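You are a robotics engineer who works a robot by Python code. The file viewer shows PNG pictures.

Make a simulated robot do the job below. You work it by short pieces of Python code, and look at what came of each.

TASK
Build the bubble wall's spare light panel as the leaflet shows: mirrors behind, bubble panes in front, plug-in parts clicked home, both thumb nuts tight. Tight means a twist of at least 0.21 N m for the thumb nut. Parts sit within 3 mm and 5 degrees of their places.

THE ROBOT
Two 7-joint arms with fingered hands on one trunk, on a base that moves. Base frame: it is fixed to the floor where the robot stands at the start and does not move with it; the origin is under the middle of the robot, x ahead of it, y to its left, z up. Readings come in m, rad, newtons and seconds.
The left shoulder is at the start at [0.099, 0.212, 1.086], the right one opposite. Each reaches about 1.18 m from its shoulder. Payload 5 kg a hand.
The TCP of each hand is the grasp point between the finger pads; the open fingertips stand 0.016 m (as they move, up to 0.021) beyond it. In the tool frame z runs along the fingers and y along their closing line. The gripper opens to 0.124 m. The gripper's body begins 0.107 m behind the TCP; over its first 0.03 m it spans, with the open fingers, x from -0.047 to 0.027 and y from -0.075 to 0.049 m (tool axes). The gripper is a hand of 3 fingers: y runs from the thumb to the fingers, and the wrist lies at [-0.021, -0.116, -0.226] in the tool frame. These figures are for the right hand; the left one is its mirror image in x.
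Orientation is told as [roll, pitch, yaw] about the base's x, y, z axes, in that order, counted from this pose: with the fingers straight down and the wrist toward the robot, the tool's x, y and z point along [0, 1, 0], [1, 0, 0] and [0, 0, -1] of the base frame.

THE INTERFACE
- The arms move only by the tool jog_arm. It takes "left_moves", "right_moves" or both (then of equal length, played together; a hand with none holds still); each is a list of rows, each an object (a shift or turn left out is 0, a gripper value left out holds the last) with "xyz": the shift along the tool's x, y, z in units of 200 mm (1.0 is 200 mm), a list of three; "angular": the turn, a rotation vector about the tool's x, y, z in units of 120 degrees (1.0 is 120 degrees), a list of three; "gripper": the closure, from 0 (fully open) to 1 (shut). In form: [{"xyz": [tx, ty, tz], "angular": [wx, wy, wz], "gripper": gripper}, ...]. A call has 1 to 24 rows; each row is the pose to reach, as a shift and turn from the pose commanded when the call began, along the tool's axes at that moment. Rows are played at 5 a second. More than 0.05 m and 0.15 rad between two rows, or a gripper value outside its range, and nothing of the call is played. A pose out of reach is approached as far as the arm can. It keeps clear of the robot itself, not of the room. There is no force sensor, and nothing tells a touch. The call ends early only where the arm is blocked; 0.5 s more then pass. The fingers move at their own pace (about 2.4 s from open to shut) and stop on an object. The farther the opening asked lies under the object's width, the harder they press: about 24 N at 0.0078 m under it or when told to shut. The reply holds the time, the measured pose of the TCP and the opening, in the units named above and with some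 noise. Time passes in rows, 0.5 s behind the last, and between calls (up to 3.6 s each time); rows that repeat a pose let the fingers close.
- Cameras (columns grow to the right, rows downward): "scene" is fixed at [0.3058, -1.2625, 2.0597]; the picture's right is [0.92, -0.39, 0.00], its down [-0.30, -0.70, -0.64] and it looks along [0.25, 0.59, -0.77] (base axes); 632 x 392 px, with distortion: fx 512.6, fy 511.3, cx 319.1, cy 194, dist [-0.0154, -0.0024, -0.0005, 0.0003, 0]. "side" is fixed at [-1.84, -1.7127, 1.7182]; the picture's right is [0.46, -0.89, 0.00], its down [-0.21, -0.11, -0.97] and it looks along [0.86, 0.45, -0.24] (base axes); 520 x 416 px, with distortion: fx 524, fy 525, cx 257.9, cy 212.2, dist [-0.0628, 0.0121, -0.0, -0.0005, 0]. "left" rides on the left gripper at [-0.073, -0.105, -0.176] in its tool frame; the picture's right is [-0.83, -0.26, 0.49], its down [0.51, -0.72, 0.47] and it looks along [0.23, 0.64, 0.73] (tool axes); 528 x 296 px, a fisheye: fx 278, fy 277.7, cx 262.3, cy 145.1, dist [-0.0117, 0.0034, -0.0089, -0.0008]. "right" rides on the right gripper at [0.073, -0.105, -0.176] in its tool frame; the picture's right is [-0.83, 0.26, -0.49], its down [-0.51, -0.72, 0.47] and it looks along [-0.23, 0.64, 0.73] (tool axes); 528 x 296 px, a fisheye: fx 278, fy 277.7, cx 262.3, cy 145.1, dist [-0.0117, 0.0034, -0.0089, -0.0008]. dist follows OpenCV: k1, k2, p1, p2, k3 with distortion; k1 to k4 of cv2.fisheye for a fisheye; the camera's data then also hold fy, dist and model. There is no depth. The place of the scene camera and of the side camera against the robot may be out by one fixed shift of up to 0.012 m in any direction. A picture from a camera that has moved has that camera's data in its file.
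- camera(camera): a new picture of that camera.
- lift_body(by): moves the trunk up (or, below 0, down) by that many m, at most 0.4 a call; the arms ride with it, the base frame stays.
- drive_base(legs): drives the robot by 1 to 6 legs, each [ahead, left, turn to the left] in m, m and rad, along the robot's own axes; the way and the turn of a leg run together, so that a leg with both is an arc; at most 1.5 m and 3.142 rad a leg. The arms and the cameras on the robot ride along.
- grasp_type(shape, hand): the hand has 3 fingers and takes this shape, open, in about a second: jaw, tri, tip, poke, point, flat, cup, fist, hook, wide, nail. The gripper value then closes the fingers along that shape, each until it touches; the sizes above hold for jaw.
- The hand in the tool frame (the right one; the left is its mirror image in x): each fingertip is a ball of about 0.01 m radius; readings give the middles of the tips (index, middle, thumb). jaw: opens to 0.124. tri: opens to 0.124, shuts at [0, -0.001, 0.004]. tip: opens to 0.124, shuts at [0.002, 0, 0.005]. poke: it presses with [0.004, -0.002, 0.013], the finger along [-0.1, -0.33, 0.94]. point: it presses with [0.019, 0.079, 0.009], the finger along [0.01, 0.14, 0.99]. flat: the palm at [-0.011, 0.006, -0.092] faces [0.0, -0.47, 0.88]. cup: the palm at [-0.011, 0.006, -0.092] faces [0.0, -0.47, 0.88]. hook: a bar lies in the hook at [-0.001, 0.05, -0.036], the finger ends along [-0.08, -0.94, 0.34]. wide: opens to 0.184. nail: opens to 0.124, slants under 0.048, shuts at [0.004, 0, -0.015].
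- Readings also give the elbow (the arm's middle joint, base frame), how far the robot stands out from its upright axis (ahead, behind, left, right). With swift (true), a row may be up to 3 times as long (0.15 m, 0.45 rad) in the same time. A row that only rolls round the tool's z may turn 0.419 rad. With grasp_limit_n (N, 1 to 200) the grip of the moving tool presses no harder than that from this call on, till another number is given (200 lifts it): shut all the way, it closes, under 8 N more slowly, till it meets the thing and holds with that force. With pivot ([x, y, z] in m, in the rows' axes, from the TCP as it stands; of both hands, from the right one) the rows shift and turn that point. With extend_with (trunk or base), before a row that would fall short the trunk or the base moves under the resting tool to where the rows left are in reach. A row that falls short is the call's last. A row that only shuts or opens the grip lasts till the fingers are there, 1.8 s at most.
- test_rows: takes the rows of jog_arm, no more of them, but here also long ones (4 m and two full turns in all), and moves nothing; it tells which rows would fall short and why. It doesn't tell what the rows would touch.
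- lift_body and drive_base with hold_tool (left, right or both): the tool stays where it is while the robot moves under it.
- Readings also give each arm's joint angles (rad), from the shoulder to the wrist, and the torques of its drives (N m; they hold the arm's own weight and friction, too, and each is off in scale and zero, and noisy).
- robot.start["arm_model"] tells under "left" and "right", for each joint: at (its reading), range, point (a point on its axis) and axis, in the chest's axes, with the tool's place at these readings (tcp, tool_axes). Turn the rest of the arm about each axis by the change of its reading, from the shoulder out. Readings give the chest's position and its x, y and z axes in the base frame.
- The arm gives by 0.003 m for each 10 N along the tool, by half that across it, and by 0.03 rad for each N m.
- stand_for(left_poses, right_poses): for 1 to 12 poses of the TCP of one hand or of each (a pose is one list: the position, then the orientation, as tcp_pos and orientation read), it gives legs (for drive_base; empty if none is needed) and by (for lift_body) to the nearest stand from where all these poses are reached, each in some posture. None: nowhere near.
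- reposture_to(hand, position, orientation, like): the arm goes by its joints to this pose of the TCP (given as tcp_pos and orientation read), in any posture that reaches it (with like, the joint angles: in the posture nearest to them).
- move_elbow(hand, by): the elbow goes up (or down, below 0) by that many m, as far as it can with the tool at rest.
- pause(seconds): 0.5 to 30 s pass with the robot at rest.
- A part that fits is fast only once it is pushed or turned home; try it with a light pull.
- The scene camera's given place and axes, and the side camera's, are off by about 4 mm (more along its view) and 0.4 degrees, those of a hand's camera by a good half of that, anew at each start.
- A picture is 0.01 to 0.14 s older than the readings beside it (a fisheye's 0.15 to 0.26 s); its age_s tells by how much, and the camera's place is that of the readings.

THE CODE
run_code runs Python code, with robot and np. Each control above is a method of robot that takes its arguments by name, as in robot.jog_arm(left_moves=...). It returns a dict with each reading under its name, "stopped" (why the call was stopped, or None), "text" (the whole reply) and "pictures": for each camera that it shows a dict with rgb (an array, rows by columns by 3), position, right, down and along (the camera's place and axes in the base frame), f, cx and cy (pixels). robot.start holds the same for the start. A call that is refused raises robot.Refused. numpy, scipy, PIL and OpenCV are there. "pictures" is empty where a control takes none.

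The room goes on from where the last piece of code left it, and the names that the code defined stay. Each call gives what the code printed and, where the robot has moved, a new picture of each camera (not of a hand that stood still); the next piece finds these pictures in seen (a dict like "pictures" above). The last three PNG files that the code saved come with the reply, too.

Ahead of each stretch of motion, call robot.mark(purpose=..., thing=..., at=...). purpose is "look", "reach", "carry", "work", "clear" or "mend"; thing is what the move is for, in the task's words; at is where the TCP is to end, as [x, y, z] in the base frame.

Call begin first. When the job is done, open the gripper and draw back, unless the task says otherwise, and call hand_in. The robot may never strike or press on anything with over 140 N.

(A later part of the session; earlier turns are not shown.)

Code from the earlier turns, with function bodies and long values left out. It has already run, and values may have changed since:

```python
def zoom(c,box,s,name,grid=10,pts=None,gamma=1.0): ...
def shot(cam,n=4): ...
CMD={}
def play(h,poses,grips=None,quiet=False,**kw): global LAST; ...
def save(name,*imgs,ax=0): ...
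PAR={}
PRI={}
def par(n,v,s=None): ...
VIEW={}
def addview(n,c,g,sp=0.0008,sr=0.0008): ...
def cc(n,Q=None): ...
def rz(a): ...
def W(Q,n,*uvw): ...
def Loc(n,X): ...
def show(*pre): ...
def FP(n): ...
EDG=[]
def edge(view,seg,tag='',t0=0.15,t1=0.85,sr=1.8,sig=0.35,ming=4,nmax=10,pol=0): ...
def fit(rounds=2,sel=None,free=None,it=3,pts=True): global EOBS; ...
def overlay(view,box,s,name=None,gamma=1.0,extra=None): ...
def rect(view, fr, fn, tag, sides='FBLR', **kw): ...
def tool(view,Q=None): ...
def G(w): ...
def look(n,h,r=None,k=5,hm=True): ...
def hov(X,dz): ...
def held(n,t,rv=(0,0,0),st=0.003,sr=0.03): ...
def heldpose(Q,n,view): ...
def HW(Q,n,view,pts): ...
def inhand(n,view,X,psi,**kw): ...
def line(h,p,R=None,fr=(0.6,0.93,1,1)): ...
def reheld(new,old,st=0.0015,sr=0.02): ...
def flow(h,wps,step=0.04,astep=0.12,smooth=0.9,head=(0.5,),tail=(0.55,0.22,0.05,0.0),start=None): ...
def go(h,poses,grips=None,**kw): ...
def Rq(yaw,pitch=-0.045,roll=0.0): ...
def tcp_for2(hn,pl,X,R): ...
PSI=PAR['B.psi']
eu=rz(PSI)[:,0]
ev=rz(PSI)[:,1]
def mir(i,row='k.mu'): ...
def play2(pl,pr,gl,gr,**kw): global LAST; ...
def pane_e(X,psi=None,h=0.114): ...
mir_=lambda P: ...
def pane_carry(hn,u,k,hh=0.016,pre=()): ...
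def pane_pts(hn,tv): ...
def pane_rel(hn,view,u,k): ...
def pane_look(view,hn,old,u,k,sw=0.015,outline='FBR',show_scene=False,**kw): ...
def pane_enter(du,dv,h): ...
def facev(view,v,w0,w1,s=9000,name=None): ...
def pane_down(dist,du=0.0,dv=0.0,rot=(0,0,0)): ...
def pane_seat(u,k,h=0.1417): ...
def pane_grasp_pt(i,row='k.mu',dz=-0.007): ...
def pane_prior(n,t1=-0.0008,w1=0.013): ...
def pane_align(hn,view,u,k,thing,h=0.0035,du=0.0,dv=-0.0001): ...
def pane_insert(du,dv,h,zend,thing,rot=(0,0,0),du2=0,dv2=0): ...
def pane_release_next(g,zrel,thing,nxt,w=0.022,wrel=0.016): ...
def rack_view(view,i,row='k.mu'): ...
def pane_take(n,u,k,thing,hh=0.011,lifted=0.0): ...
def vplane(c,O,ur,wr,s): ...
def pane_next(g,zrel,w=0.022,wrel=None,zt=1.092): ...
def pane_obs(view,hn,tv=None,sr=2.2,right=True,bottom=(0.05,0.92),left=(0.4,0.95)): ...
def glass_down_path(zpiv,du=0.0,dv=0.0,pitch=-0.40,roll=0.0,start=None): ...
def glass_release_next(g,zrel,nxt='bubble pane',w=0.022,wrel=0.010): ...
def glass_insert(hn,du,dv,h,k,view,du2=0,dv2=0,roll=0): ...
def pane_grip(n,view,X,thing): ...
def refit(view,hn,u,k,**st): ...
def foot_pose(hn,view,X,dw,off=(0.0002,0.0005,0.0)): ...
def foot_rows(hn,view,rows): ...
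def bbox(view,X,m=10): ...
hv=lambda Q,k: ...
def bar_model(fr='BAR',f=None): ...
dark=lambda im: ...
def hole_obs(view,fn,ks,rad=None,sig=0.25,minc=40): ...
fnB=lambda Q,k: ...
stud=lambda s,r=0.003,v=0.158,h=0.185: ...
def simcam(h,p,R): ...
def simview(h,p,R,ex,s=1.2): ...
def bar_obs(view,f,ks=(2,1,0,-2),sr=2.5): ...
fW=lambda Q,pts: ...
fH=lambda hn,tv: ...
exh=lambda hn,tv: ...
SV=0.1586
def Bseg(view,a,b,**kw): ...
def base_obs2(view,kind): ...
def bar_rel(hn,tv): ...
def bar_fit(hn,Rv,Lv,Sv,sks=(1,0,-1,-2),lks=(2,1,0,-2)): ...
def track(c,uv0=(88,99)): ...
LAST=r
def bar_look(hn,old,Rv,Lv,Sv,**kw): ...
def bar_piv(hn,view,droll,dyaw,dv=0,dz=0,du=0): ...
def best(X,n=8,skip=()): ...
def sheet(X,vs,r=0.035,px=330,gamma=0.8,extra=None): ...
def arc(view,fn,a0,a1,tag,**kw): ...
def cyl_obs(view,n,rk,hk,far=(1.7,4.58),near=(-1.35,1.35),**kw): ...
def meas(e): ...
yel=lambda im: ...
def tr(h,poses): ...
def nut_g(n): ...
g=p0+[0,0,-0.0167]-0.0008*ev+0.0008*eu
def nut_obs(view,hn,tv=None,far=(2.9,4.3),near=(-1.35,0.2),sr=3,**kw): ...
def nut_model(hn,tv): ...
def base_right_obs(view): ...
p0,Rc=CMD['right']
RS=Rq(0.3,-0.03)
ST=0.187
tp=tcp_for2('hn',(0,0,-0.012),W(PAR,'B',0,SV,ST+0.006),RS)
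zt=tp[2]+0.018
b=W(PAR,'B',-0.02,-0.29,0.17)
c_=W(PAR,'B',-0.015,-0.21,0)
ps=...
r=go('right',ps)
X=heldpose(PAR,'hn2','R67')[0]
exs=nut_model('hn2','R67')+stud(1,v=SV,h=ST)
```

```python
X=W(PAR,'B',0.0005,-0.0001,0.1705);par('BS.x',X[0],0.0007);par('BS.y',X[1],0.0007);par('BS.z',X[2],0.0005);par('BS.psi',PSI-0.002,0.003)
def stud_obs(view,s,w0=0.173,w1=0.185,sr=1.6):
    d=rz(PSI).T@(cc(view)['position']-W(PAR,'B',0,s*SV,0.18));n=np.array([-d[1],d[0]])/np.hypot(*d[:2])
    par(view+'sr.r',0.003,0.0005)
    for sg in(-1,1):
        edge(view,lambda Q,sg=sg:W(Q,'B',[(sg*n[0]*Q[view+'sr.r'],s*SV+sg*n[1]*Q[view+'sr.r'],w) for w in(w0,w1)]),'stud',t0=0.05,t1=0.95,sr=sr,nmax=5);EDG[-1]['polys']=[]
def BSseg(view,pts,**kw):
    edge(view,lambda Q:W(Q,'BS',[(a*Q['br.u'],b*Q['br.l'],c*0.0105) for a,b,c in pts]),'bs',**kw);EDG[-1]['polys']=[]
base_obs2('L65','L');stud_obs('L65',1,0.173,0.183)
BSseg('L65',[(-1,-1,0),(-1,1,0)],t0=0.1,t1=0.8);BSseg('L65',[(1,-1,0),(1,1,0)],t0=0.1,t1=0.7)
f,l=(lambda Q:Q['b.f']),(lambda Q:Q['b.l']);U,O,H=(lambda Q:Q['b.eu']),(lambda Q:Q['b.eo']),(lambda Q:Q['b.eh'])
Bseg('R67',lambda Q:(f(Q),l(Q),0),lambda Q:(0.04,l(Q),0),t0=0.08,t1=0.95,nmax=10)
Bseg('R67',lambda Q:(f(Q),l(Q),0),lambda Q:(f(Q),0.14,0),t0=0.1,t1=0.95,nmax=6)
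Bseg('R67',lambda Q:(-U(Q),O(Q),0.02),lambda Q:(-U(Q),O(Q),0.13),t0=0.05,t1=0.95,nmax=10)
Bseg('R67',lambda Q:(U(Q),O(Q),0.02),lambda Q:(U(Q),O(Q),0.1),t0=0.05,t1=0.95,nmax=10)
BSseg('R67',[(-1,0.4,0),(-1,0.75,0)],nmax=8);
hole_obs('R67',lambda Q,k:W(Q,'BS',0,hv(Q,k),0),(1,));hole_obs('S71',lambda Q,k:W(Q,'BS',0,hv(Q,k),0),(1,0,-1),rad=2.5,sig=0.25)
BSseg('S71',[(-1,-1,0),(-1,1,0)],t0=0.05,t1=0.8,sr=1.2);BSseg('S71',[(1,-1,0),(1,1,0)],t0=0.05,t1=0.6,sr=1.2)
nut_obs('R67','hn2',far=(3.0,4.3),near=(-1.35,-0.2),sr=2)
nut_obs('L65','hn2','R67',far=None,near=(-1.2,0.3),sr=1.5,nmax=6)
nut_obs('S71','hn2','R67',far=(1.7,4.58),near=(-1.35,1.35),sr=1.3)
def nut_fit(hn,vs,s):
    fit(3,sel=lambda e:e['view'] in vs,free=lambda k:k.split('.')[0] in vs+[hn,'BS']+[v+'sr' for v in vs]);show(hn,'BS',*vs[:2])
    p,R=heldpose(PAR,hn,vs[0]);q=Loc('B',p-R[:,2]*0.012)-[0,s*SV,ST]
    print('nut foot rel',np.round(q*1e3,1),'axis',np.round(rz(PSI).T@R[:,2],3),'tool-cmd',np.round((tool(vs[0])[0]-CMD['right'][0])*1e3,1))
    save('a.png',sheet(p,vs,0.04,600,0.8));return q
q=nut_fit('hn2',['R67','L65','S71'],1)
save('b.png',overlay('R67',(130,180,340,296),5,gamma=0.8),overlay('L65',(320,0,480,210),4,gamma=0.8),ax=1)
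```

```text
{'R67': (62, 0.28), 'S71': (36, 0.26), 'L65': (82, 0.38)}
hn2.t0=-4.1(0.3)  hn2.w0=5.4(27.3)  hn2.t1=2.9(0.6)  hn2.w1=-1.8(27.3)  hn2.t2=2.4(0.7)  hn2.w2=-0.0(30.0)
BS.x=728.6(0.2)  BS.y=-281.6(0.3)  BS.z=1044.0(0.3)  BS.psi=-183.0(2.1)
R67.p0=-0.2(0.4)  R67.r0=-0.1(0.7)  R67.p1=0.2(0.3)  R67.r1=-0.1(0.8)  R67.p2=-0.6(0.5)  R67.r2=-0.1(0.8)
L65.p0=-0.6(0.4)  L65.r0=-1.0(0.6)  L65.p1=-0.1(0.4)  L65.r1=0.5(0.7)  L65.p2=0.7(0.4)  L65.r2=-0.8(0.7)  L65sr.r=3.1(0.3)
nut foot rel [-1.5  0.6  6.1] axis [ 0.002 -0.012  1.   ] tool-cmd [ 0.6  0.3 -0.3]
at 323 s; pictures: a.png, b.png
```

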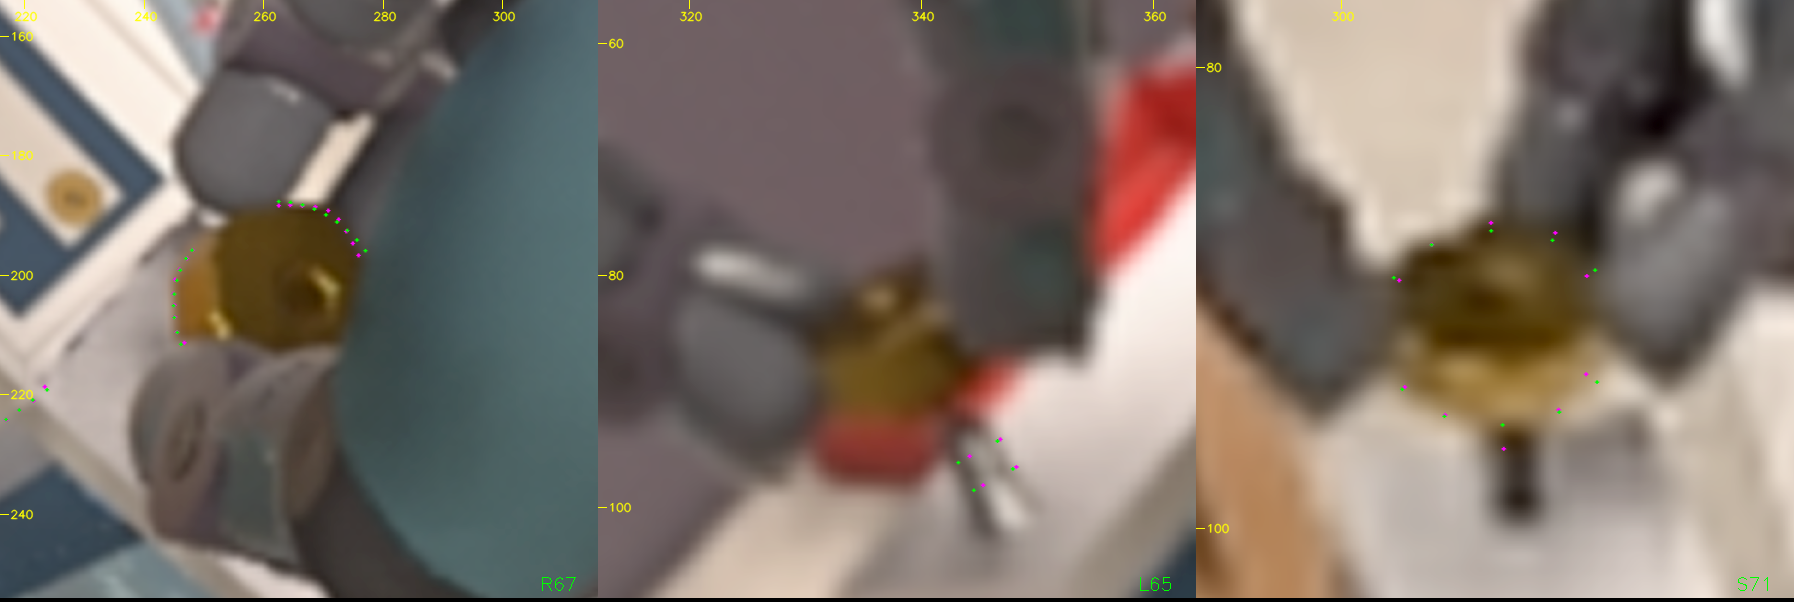

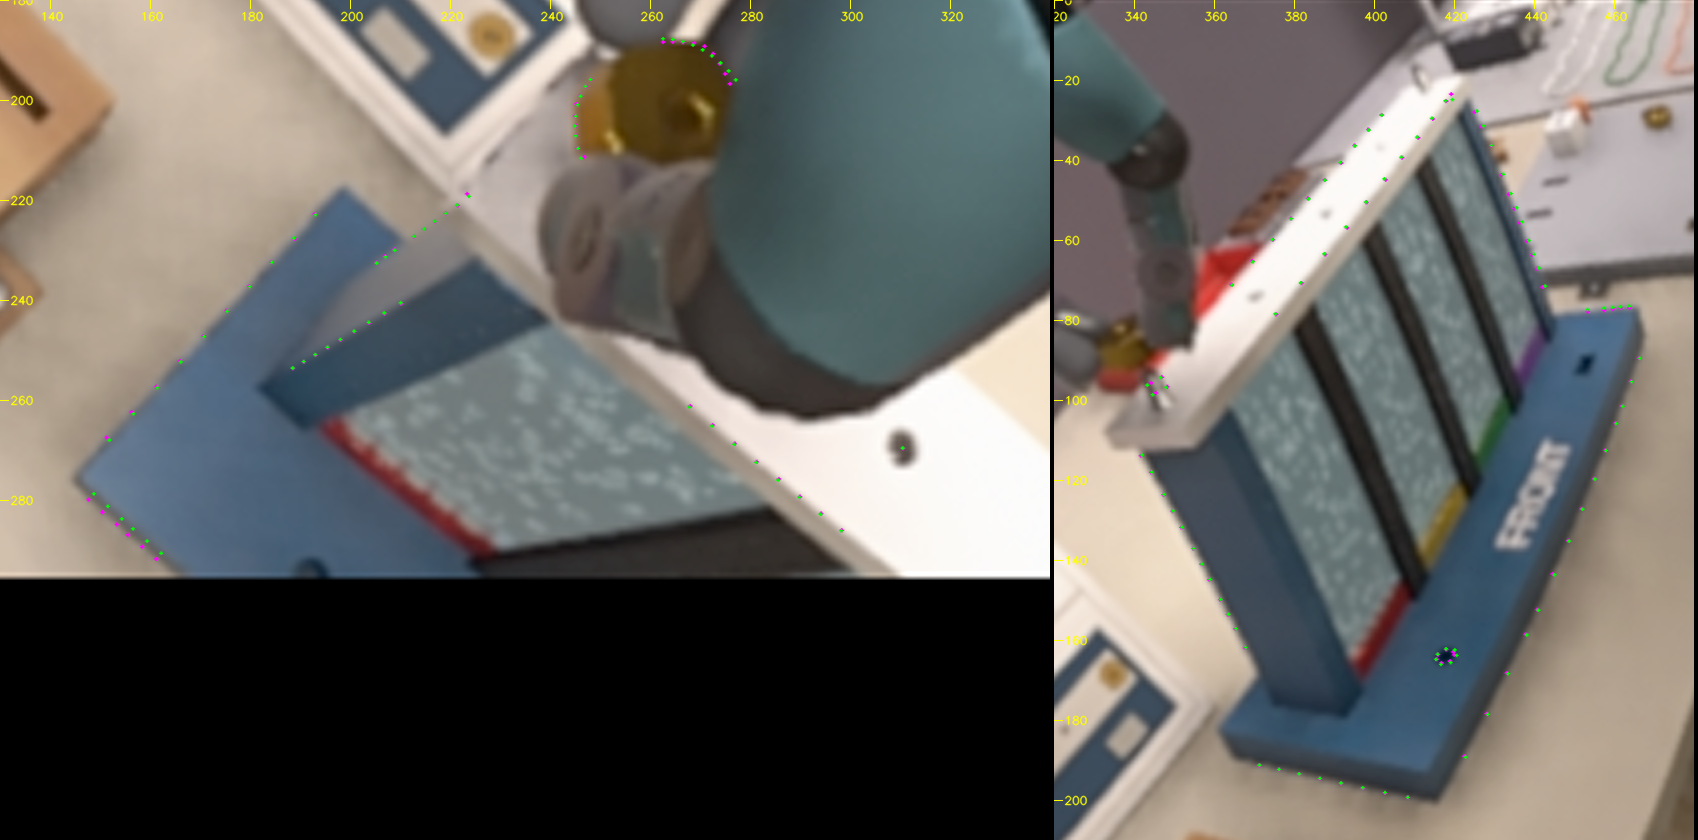

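```python
p0,Rc=CMD['right'];d=0.0013*eu-0.0006*ev
robot.mark(purpose='carry',thing='thumb nut',at=[float(x) for x in hov(p0+d,-0.0095)])
r=play('right',[(hov(p0+d,-z),Rc) for z in(0.001,0.0035,0.006,0.008,0.0095,0.0095,0.0095)]);print(r['right_fingertips'])
def nut_look(hn,old,Rv,Lv,Sv,s,**kw):
    look(Rv,'right',hm=False);look(Lv,'left',hm=False);addview(Sv,shot('scene',6),'scene');reheld(hn,old,0.0015,0.03)
    X=heldpose(PAR,hn,Rv)[0];print('tool w',Loc('B',tool(Rv)[0]))
    save('a.png',sheet(X,[Rv,Lv,Sv],0.04,600,0.8),sheet(X,[Rv,Lv,Sv],0.04,600,0.8,extra=nut_model(hn,Rv)))
nut_look('hn3','hn2','R68','L66','S72',1)
```

```text
right t 324.5 stop None pos [ 0.7525 -0.1223  1.072 ] err mm [ 0.2 -0.5  0.6] rot err [0.005 0.004 0.002] open 0.0262
   q [-0.117, 2.416, 0.979, 1.95, 1.532, -1.004, 1.096] tq [32.61, 5.96, 12.94, -10.51, -1.13, 1.01, -0.24]
[[0.0087, 0.0197, 0.0046], [-0.0157, 0.0223, 0.0033], [0.0016, -0.02, 0.0017]]
tool w [-0.0043  0.1618  0.1991]
at 325 s; pictures: scene, right, side, a.png
```

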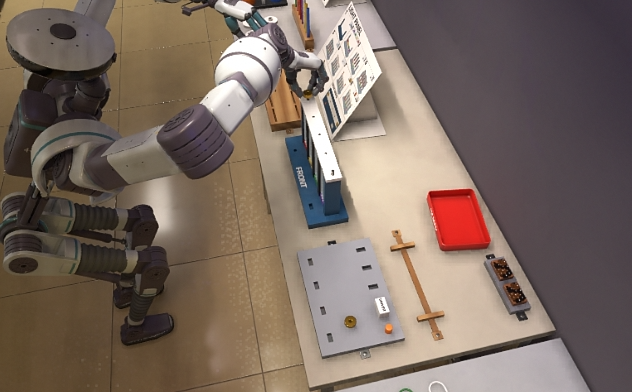

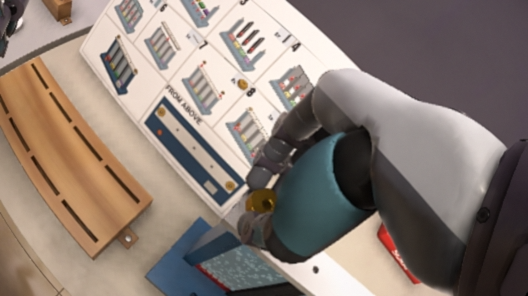

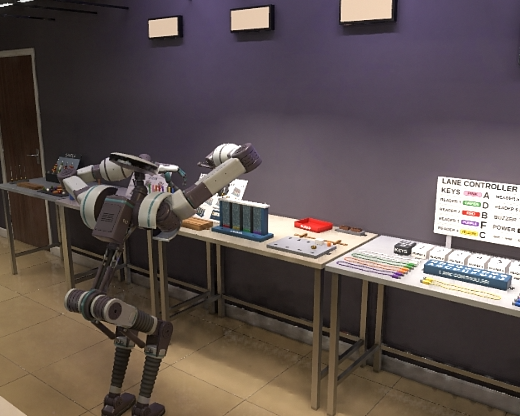

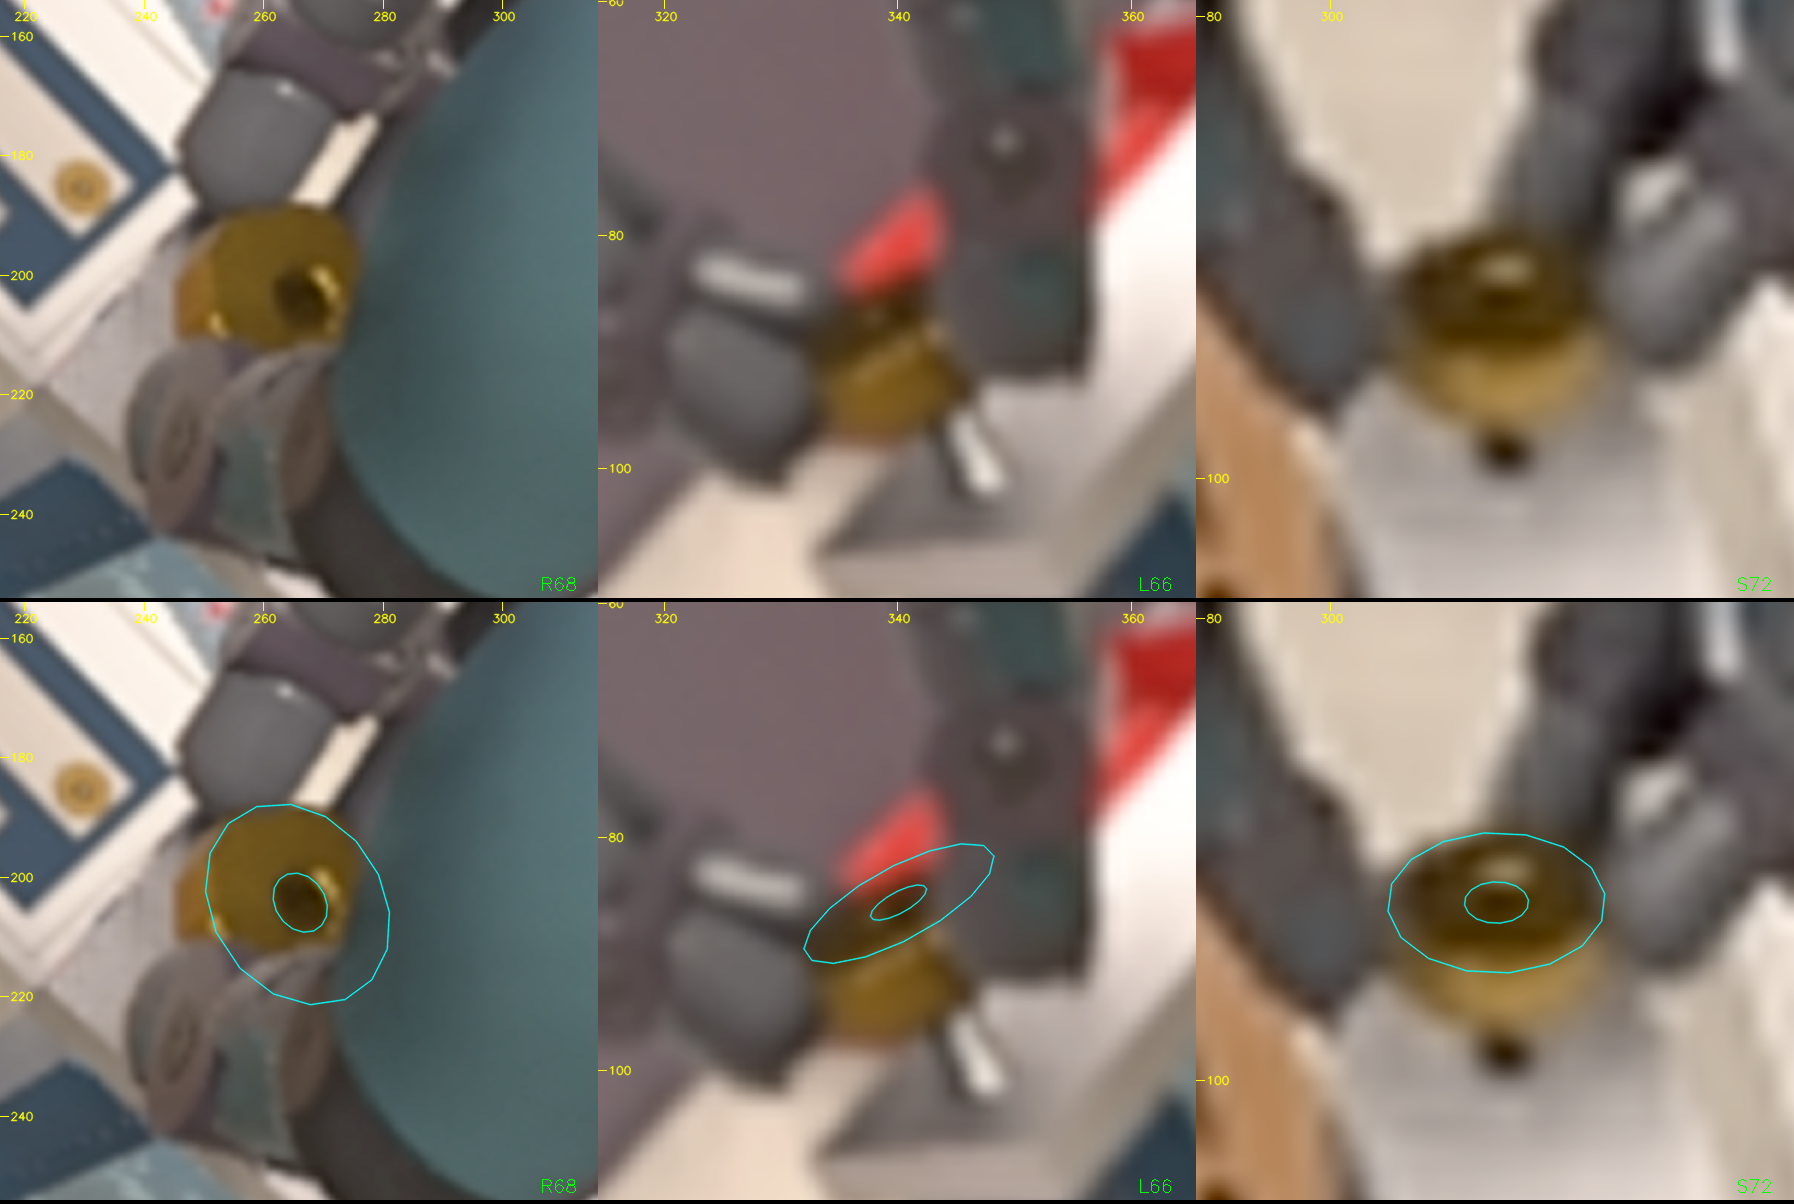

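```python
p0,Rc=CMD['right']
robot.mark(purpose='carry',thing='thumb nut',at=[float(x) for x in hov(p0,-0.006)])
r=play('right',[(hov(p0,-z),Rc) for z in(0.002,0.0045,0.006,0.006,0.006)]);print(r['right_fingertips'])
nut_look('hn4','hn3','R69','L67','S73',1)
```

```text
right t 326.0 stop None pos [ 0.7523 -0.1229  1.0657] err mm [-0.  -1.1  0.3] rot err [0.005 0.004 0.002] open 0.0242
   q [-0.122, 2.414, 0.972, 1.958, 1.518, -0.997, 1.107] tq [35.55, 6.12, 12.08, -10.72, -1.76, 0.9, -0.19]
[[0.0075, 0.0209, 0.0035], [-0.017, 0.0231, 0.0047], [0.0005, -0.0182, 0.003]]
tool w [-0.0043  0.1608  0.1923]
at 326 s; pictures: scene, right, side, a.png
```

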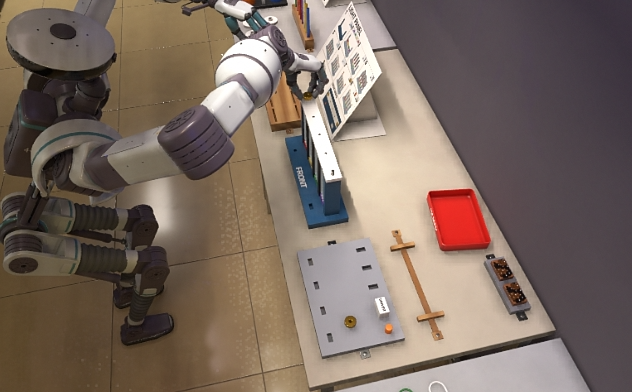

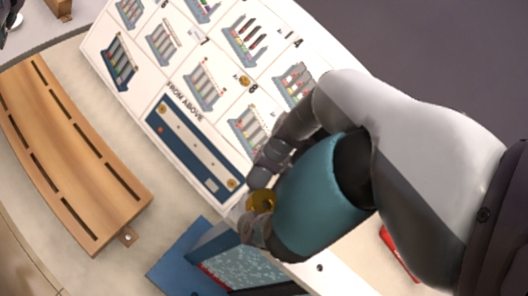

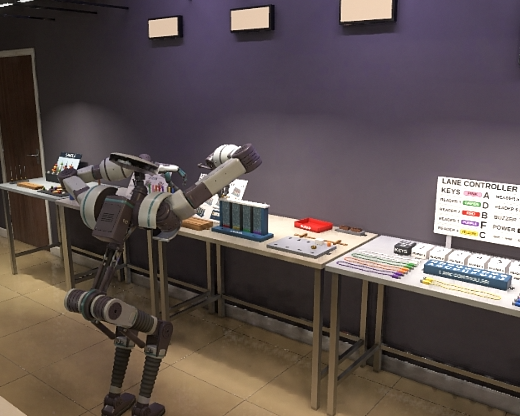

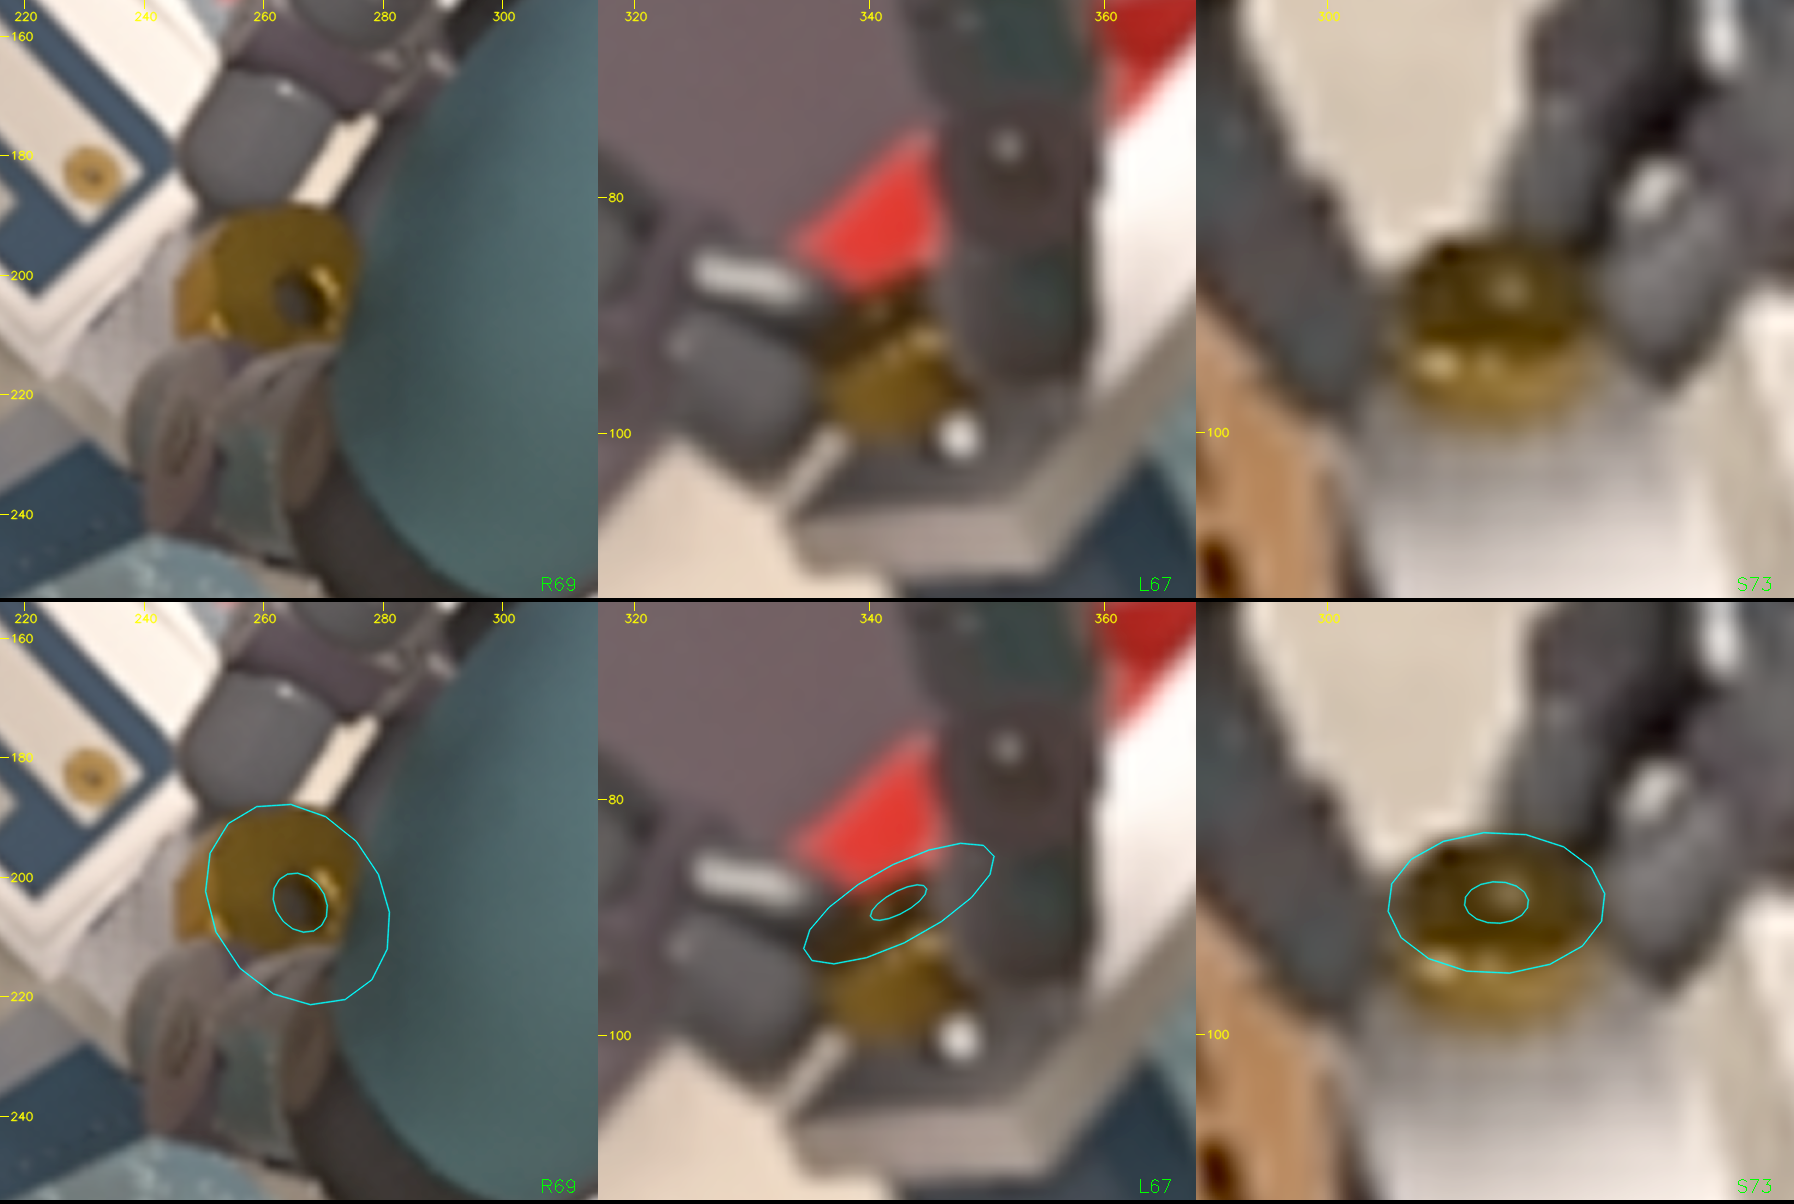

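```python
p0,Rc=CMD['right']
robot.mark(purpose='carry',thing='thumb nut',at=[float(x) for x in hov(p0,-0.005)])
r=play('right',[(hov(p0+0.0003*ev,-z),Rc) for z in(0.002,0.004,0.005,0.005,0.005)]);print(r['right_fingertips'])
nut_look('hn5','hn4','R70','L68','S74',1)
```

```text
right t 327.2 stop None pos [ 0.7529 -0.1207  1.0641] err mm [0.5 0.8 3.7] rot err [ 0.    -0.003 -0.   ] open 0.0241
   q [-0.122, 2.416, 0.97, 1.962, 1.508, -0.993, 1.115] tq [30.45, 5.42, 11.68, -6.53, -0.46, 0.8, -0.15]
[[0.0078, 0.02, 0.0042], [-0.0165, 0.0246, 0.0054], [0.0005, -0.0182, 0.003]]
tool w [-0.0047  0.162   0.1911]
at 327 s; pictures: scene, side, a.png
```

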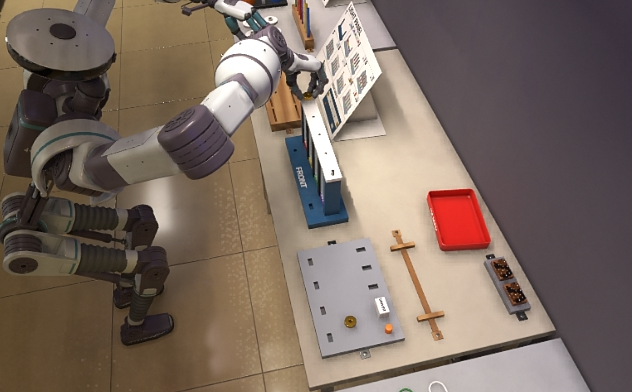

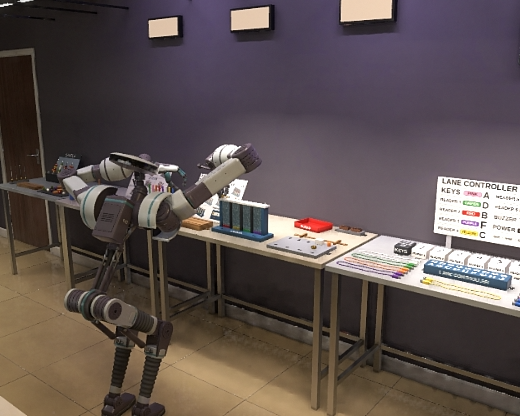

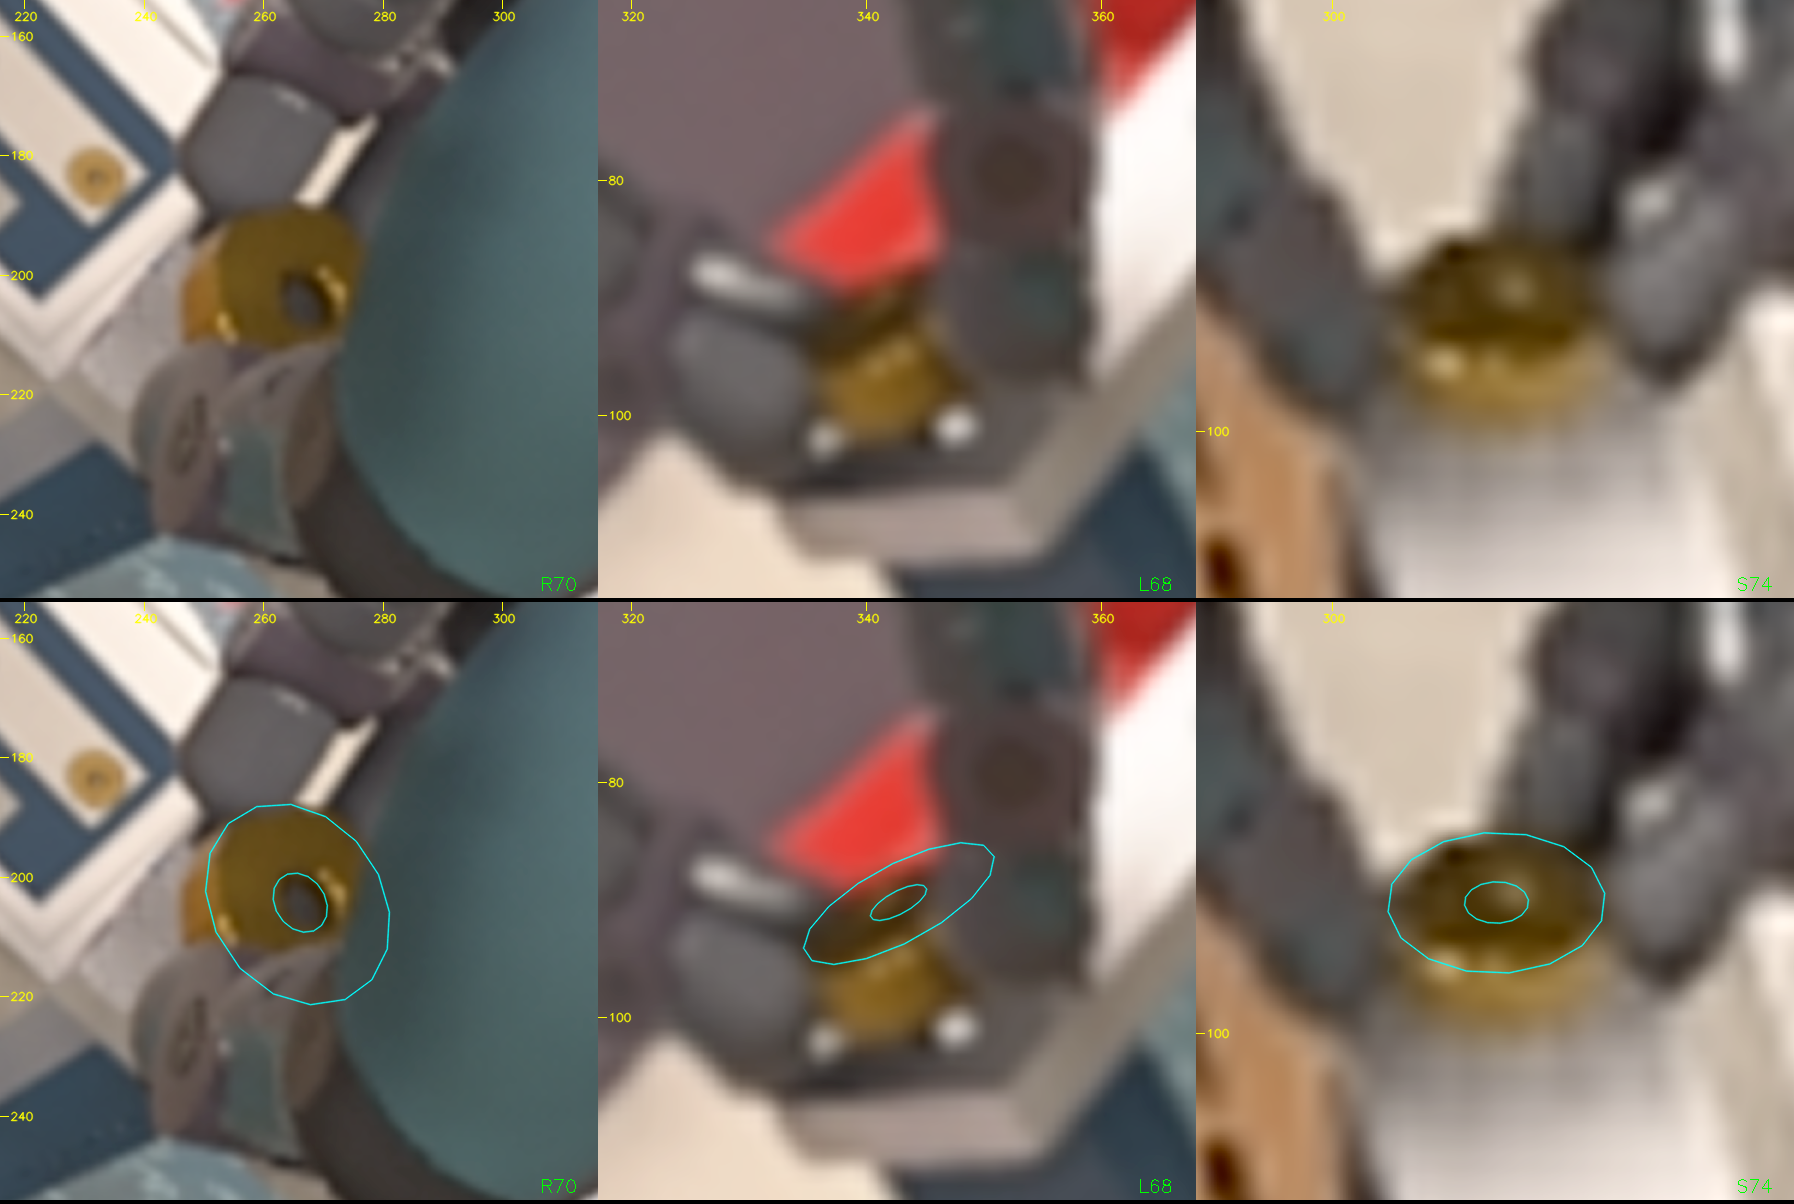

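```python
def yaw_of(R): return float(np.arctan2(*(rz(PSI).T@R[:,1])[[1,0]]))
def screw_pose(s,yaw,w,pv,off=(0,0),pitch=-0.03):
    R=Rq(yaw,pitch);X=W(PAR,'B',0,s*SV,0)-np.r_[off,0]
    p=X-R@np.array([pv[0],pv[1],0.003]);p[2]=PAR['B.z']+w;return p,R
def ramp(y0,y1,step=0.28,head=(0.35,0.75),tail=(0.7,0.3,0.05)):
    m=max(0,int(np.ceil(abs(y1-y0)/step-sum(head)-sum(tail))));v=np.r_[head,np.ones(m),tail];return y0+(y1-y0)*np.cumsum(v)/v.sum()
p0,Rc=CMD['right'];pv=(Rc.T@(W(PAR,'B',0,SV,0.188)-np.r_[0.0004,0.0004,0]-hov(p0,0.003)))[:2];print('pivot',pv,yaw_of(Rc),Loc('B',p0))
ys=ramp(0.3,-0.6,0.22);ps=[screw_pose(1,y,0.1892-0.0003*i/len(ys),pv,(0.0004,0.0004)) for i,y in enumerate(ys)];ps+=[ps[-1]]
print(np.round(ys,2),tr('right',ps))
robot.mark(purpose='work',thing='thumb nut',at=[float(x) for x in ps[-1][0]])
try: r=play('right',ps);SW={}
except robot.Refused as e:
    print('refused',e);SW=dict(swift=True);r=play('right',ps,**SW)
print(r['right_fingertips'])
nut_look('hn6','hn5','R71','L69','S75',1)
```

```text
pivot [-0.0044  0.0032] 0.30000000000000016 [-0.0047  0.1614  0.1873]
[ 0.22  0.06 -0.16 -0.37 -0.52 -0.59 -0.6 ] every row is in reach
right t 329.0 stop None pos [ 0.7578 -0.1203  1.065 ] err mm [ 0.9 -0.2  2.9] rot err [ 0.004 -0.005  0.002] open 0.024
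   q [-0.377, 2.559, 1.283, 1.852, 1.4, -1.738, 1.93] tq [37.09, 2.0, 12.62, -4.84, 0.11, -0.83, -0.43]
[[0.0076, 0.0205, 0.0053], [-0.0141, 0.0234, 0.0048], [-0.0002, -0.0185, 0.0027]]
tool w [0.0004 0.164  0.192 ]
at 329 s; pictures: scene, right, side, a.png
```

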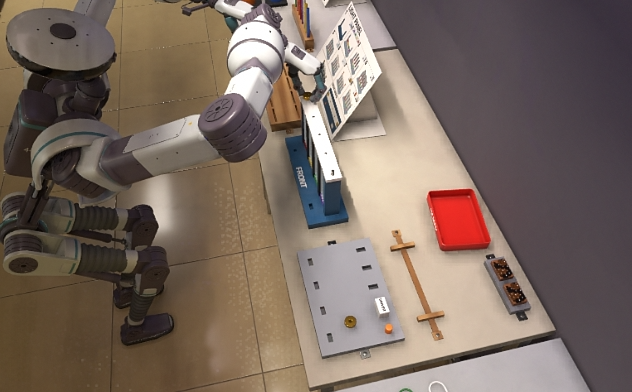

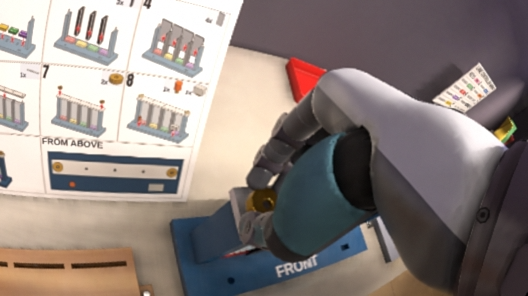

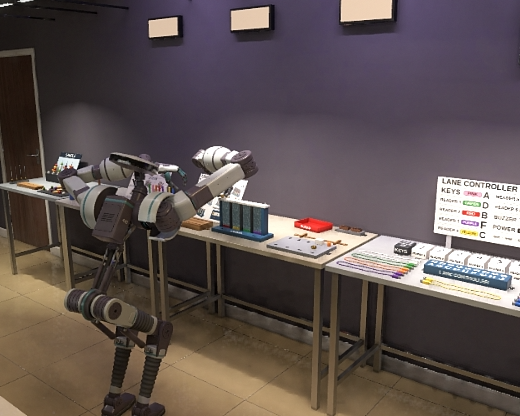

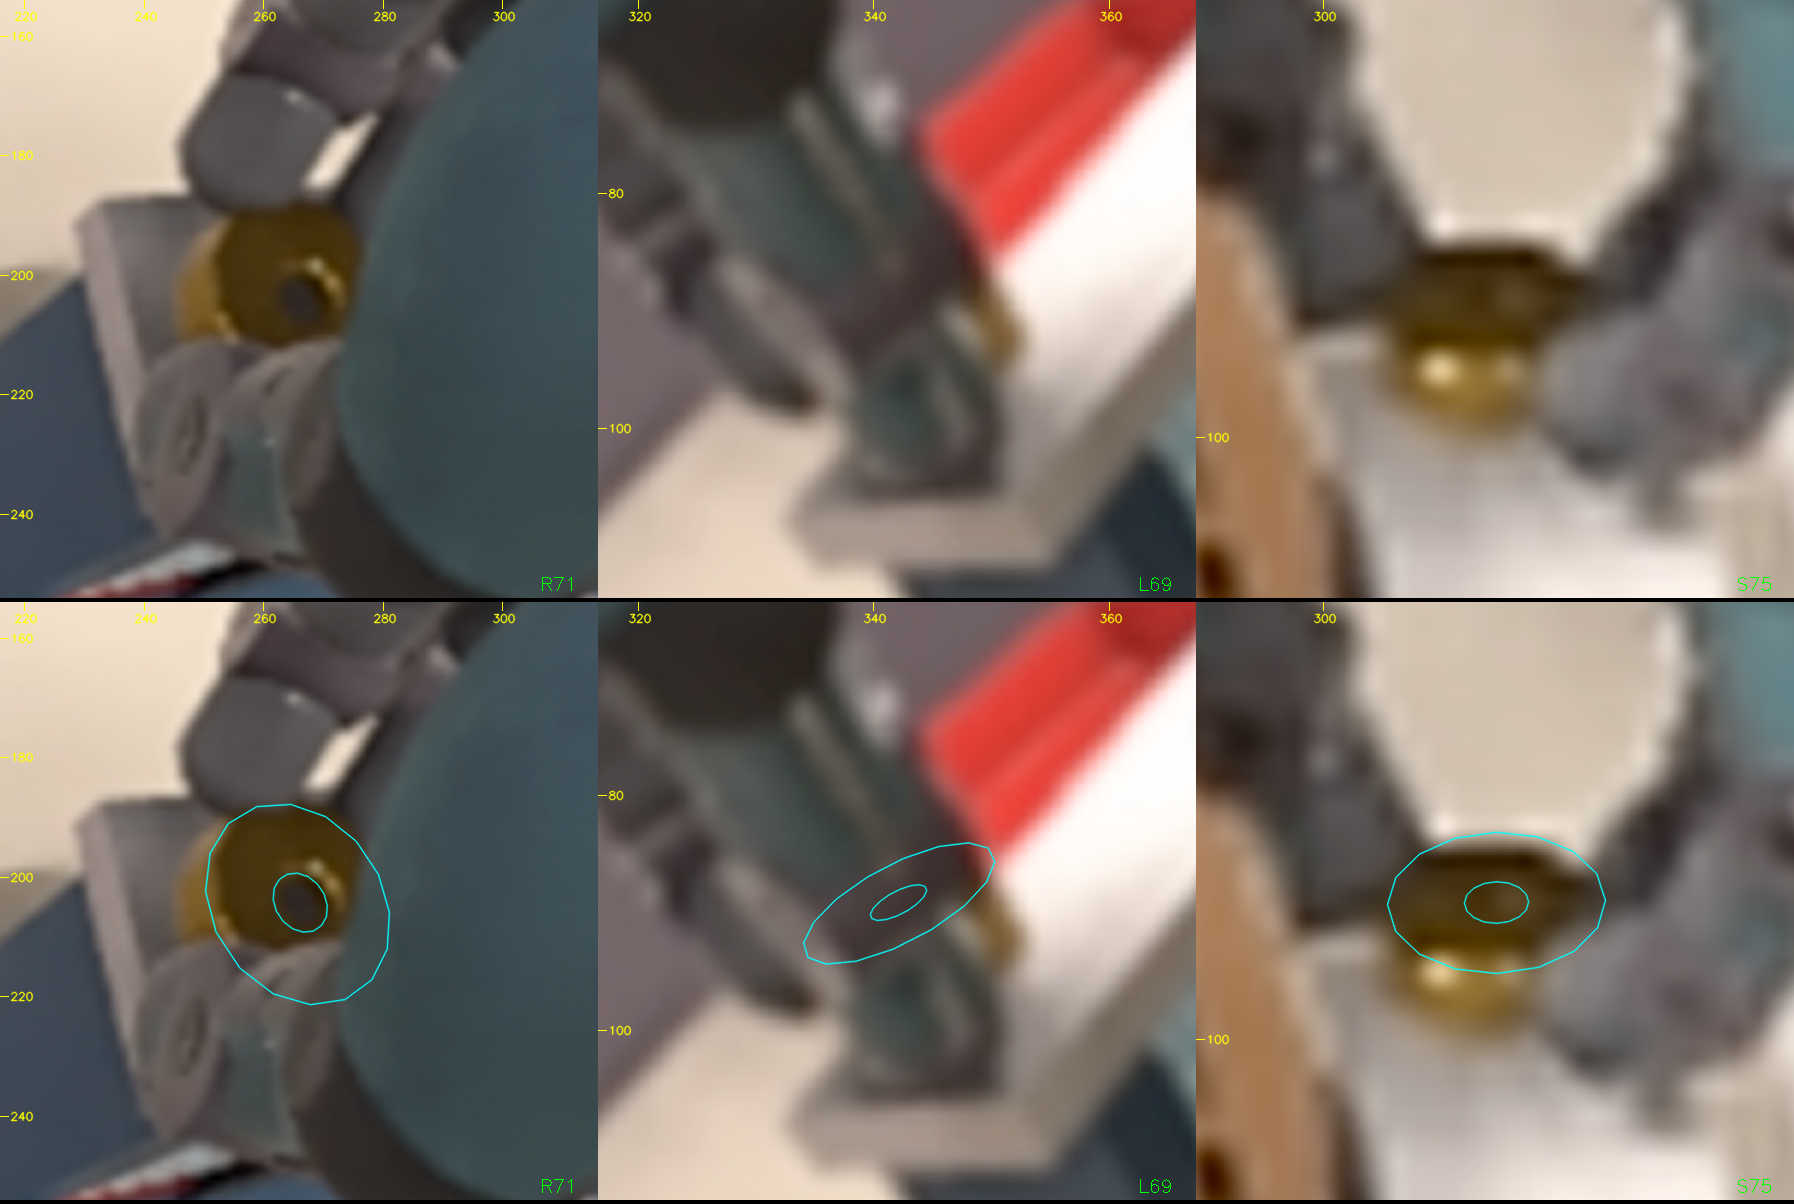

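```python
PVN=(-0.004,0.0015)
def regrip(s,y1,w,off=(0.0003,0.0003),op=0.038,lim=None,step=0.36):
    p0,Rc=CMD['right'];y0=yaw_of(Rc) if abs(yaw_of(Rc)-YAW[0])<1 else YAW[0]
    ys=ramp(y0,y1,step,head=(0.3,0.7),tail=(0.7,0.3,0.05))
    ps=[screw_pose(s,y,w,PVN,off) for y in ys]
    a=p0.copy();a[2]=max(p0[2],LAST['right_tcp_pos'][2]-0.001)
    rows=[(a,Rc),(a,Rc)]+ps+[ps[-1]]*2;gr=[None,G(op)]+[G(op)]*len(ps)+[G(op),1]
    t=tr('right',rows)
    assert 'every row' in t,t
    robot.mark(purpose='reach',thing='thumb nut',at=[float(x) for x in ps[-1][0]])
    r=play('right',rows,gr,**({'grasp_limit_n':lim} if lim else {}));YAW[0]=y1;print(r['right_fingertips']);return r
def stroke(s,y1,w0,w1,off=(0.0003,0.0003),step=0.28,**kw):
    y0=YAW[0];ys=ramp(y0,y1,step);ps=[screw_pose(s,y,w0+(w1-w0)*(y-y0)/(y1-y0),PVN,off) for y in ys];ps+=[ps[-1]]
    t=tr('right',ps)
    assert 'every row' in t,t
    robot.mark(purpose='work',thing='thumb nut',at=[float(x) for x in ps[-1][0]])
    r=play('right',ps,**kw);YAW[0]=y1;print(r['right_fingertips']);return r
YAW=[-0.6];NV=[0]
def nlook(s,r_=0.04):
    NV[0]+=1;n=NV[0];vs=[f'Rn{n}',f'Ln{n}',f'Sn{n}']
    look(vs[0],'right',hm=False);look(vs[1],'left',hm=False);addview(vs[2],shot('scene',6),'scene')
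    print(vs,'tool',np.round(Loc('B',tool(vs[0])[0]),4));return sheet(W(PAR,'B',0,s*SV,0.183),vs,r_,600,0.7)
r=regrip(1,2.3,0.189)
save('a.png',nlook(1))
```

```text
right t 334.2 stop None pos [ 0.7521 -0.13    1.0622] err mm [-1.6 -1.1  0.1] rot err [ 0.004 -0.    -0.001] open 0.0212
   q [-0.77, 2.484, 1.709, 1.354, 2.327, -1.674, -1.272] tq [44.77, 0.8, 15.08, -0.47, 0.99, 0.42, -0.13]
[[0.0082, 0.0173, 0.0058], [-0.0162, 0.0206, 0.0049], [0.0004, -0.0244, 0.0044]]
['Rn1', 'Ln1', 'Sn1'] tool [-0.0036  0.1534  0.1893]
at 334 s; pictures: scene, right, side, a.png
```

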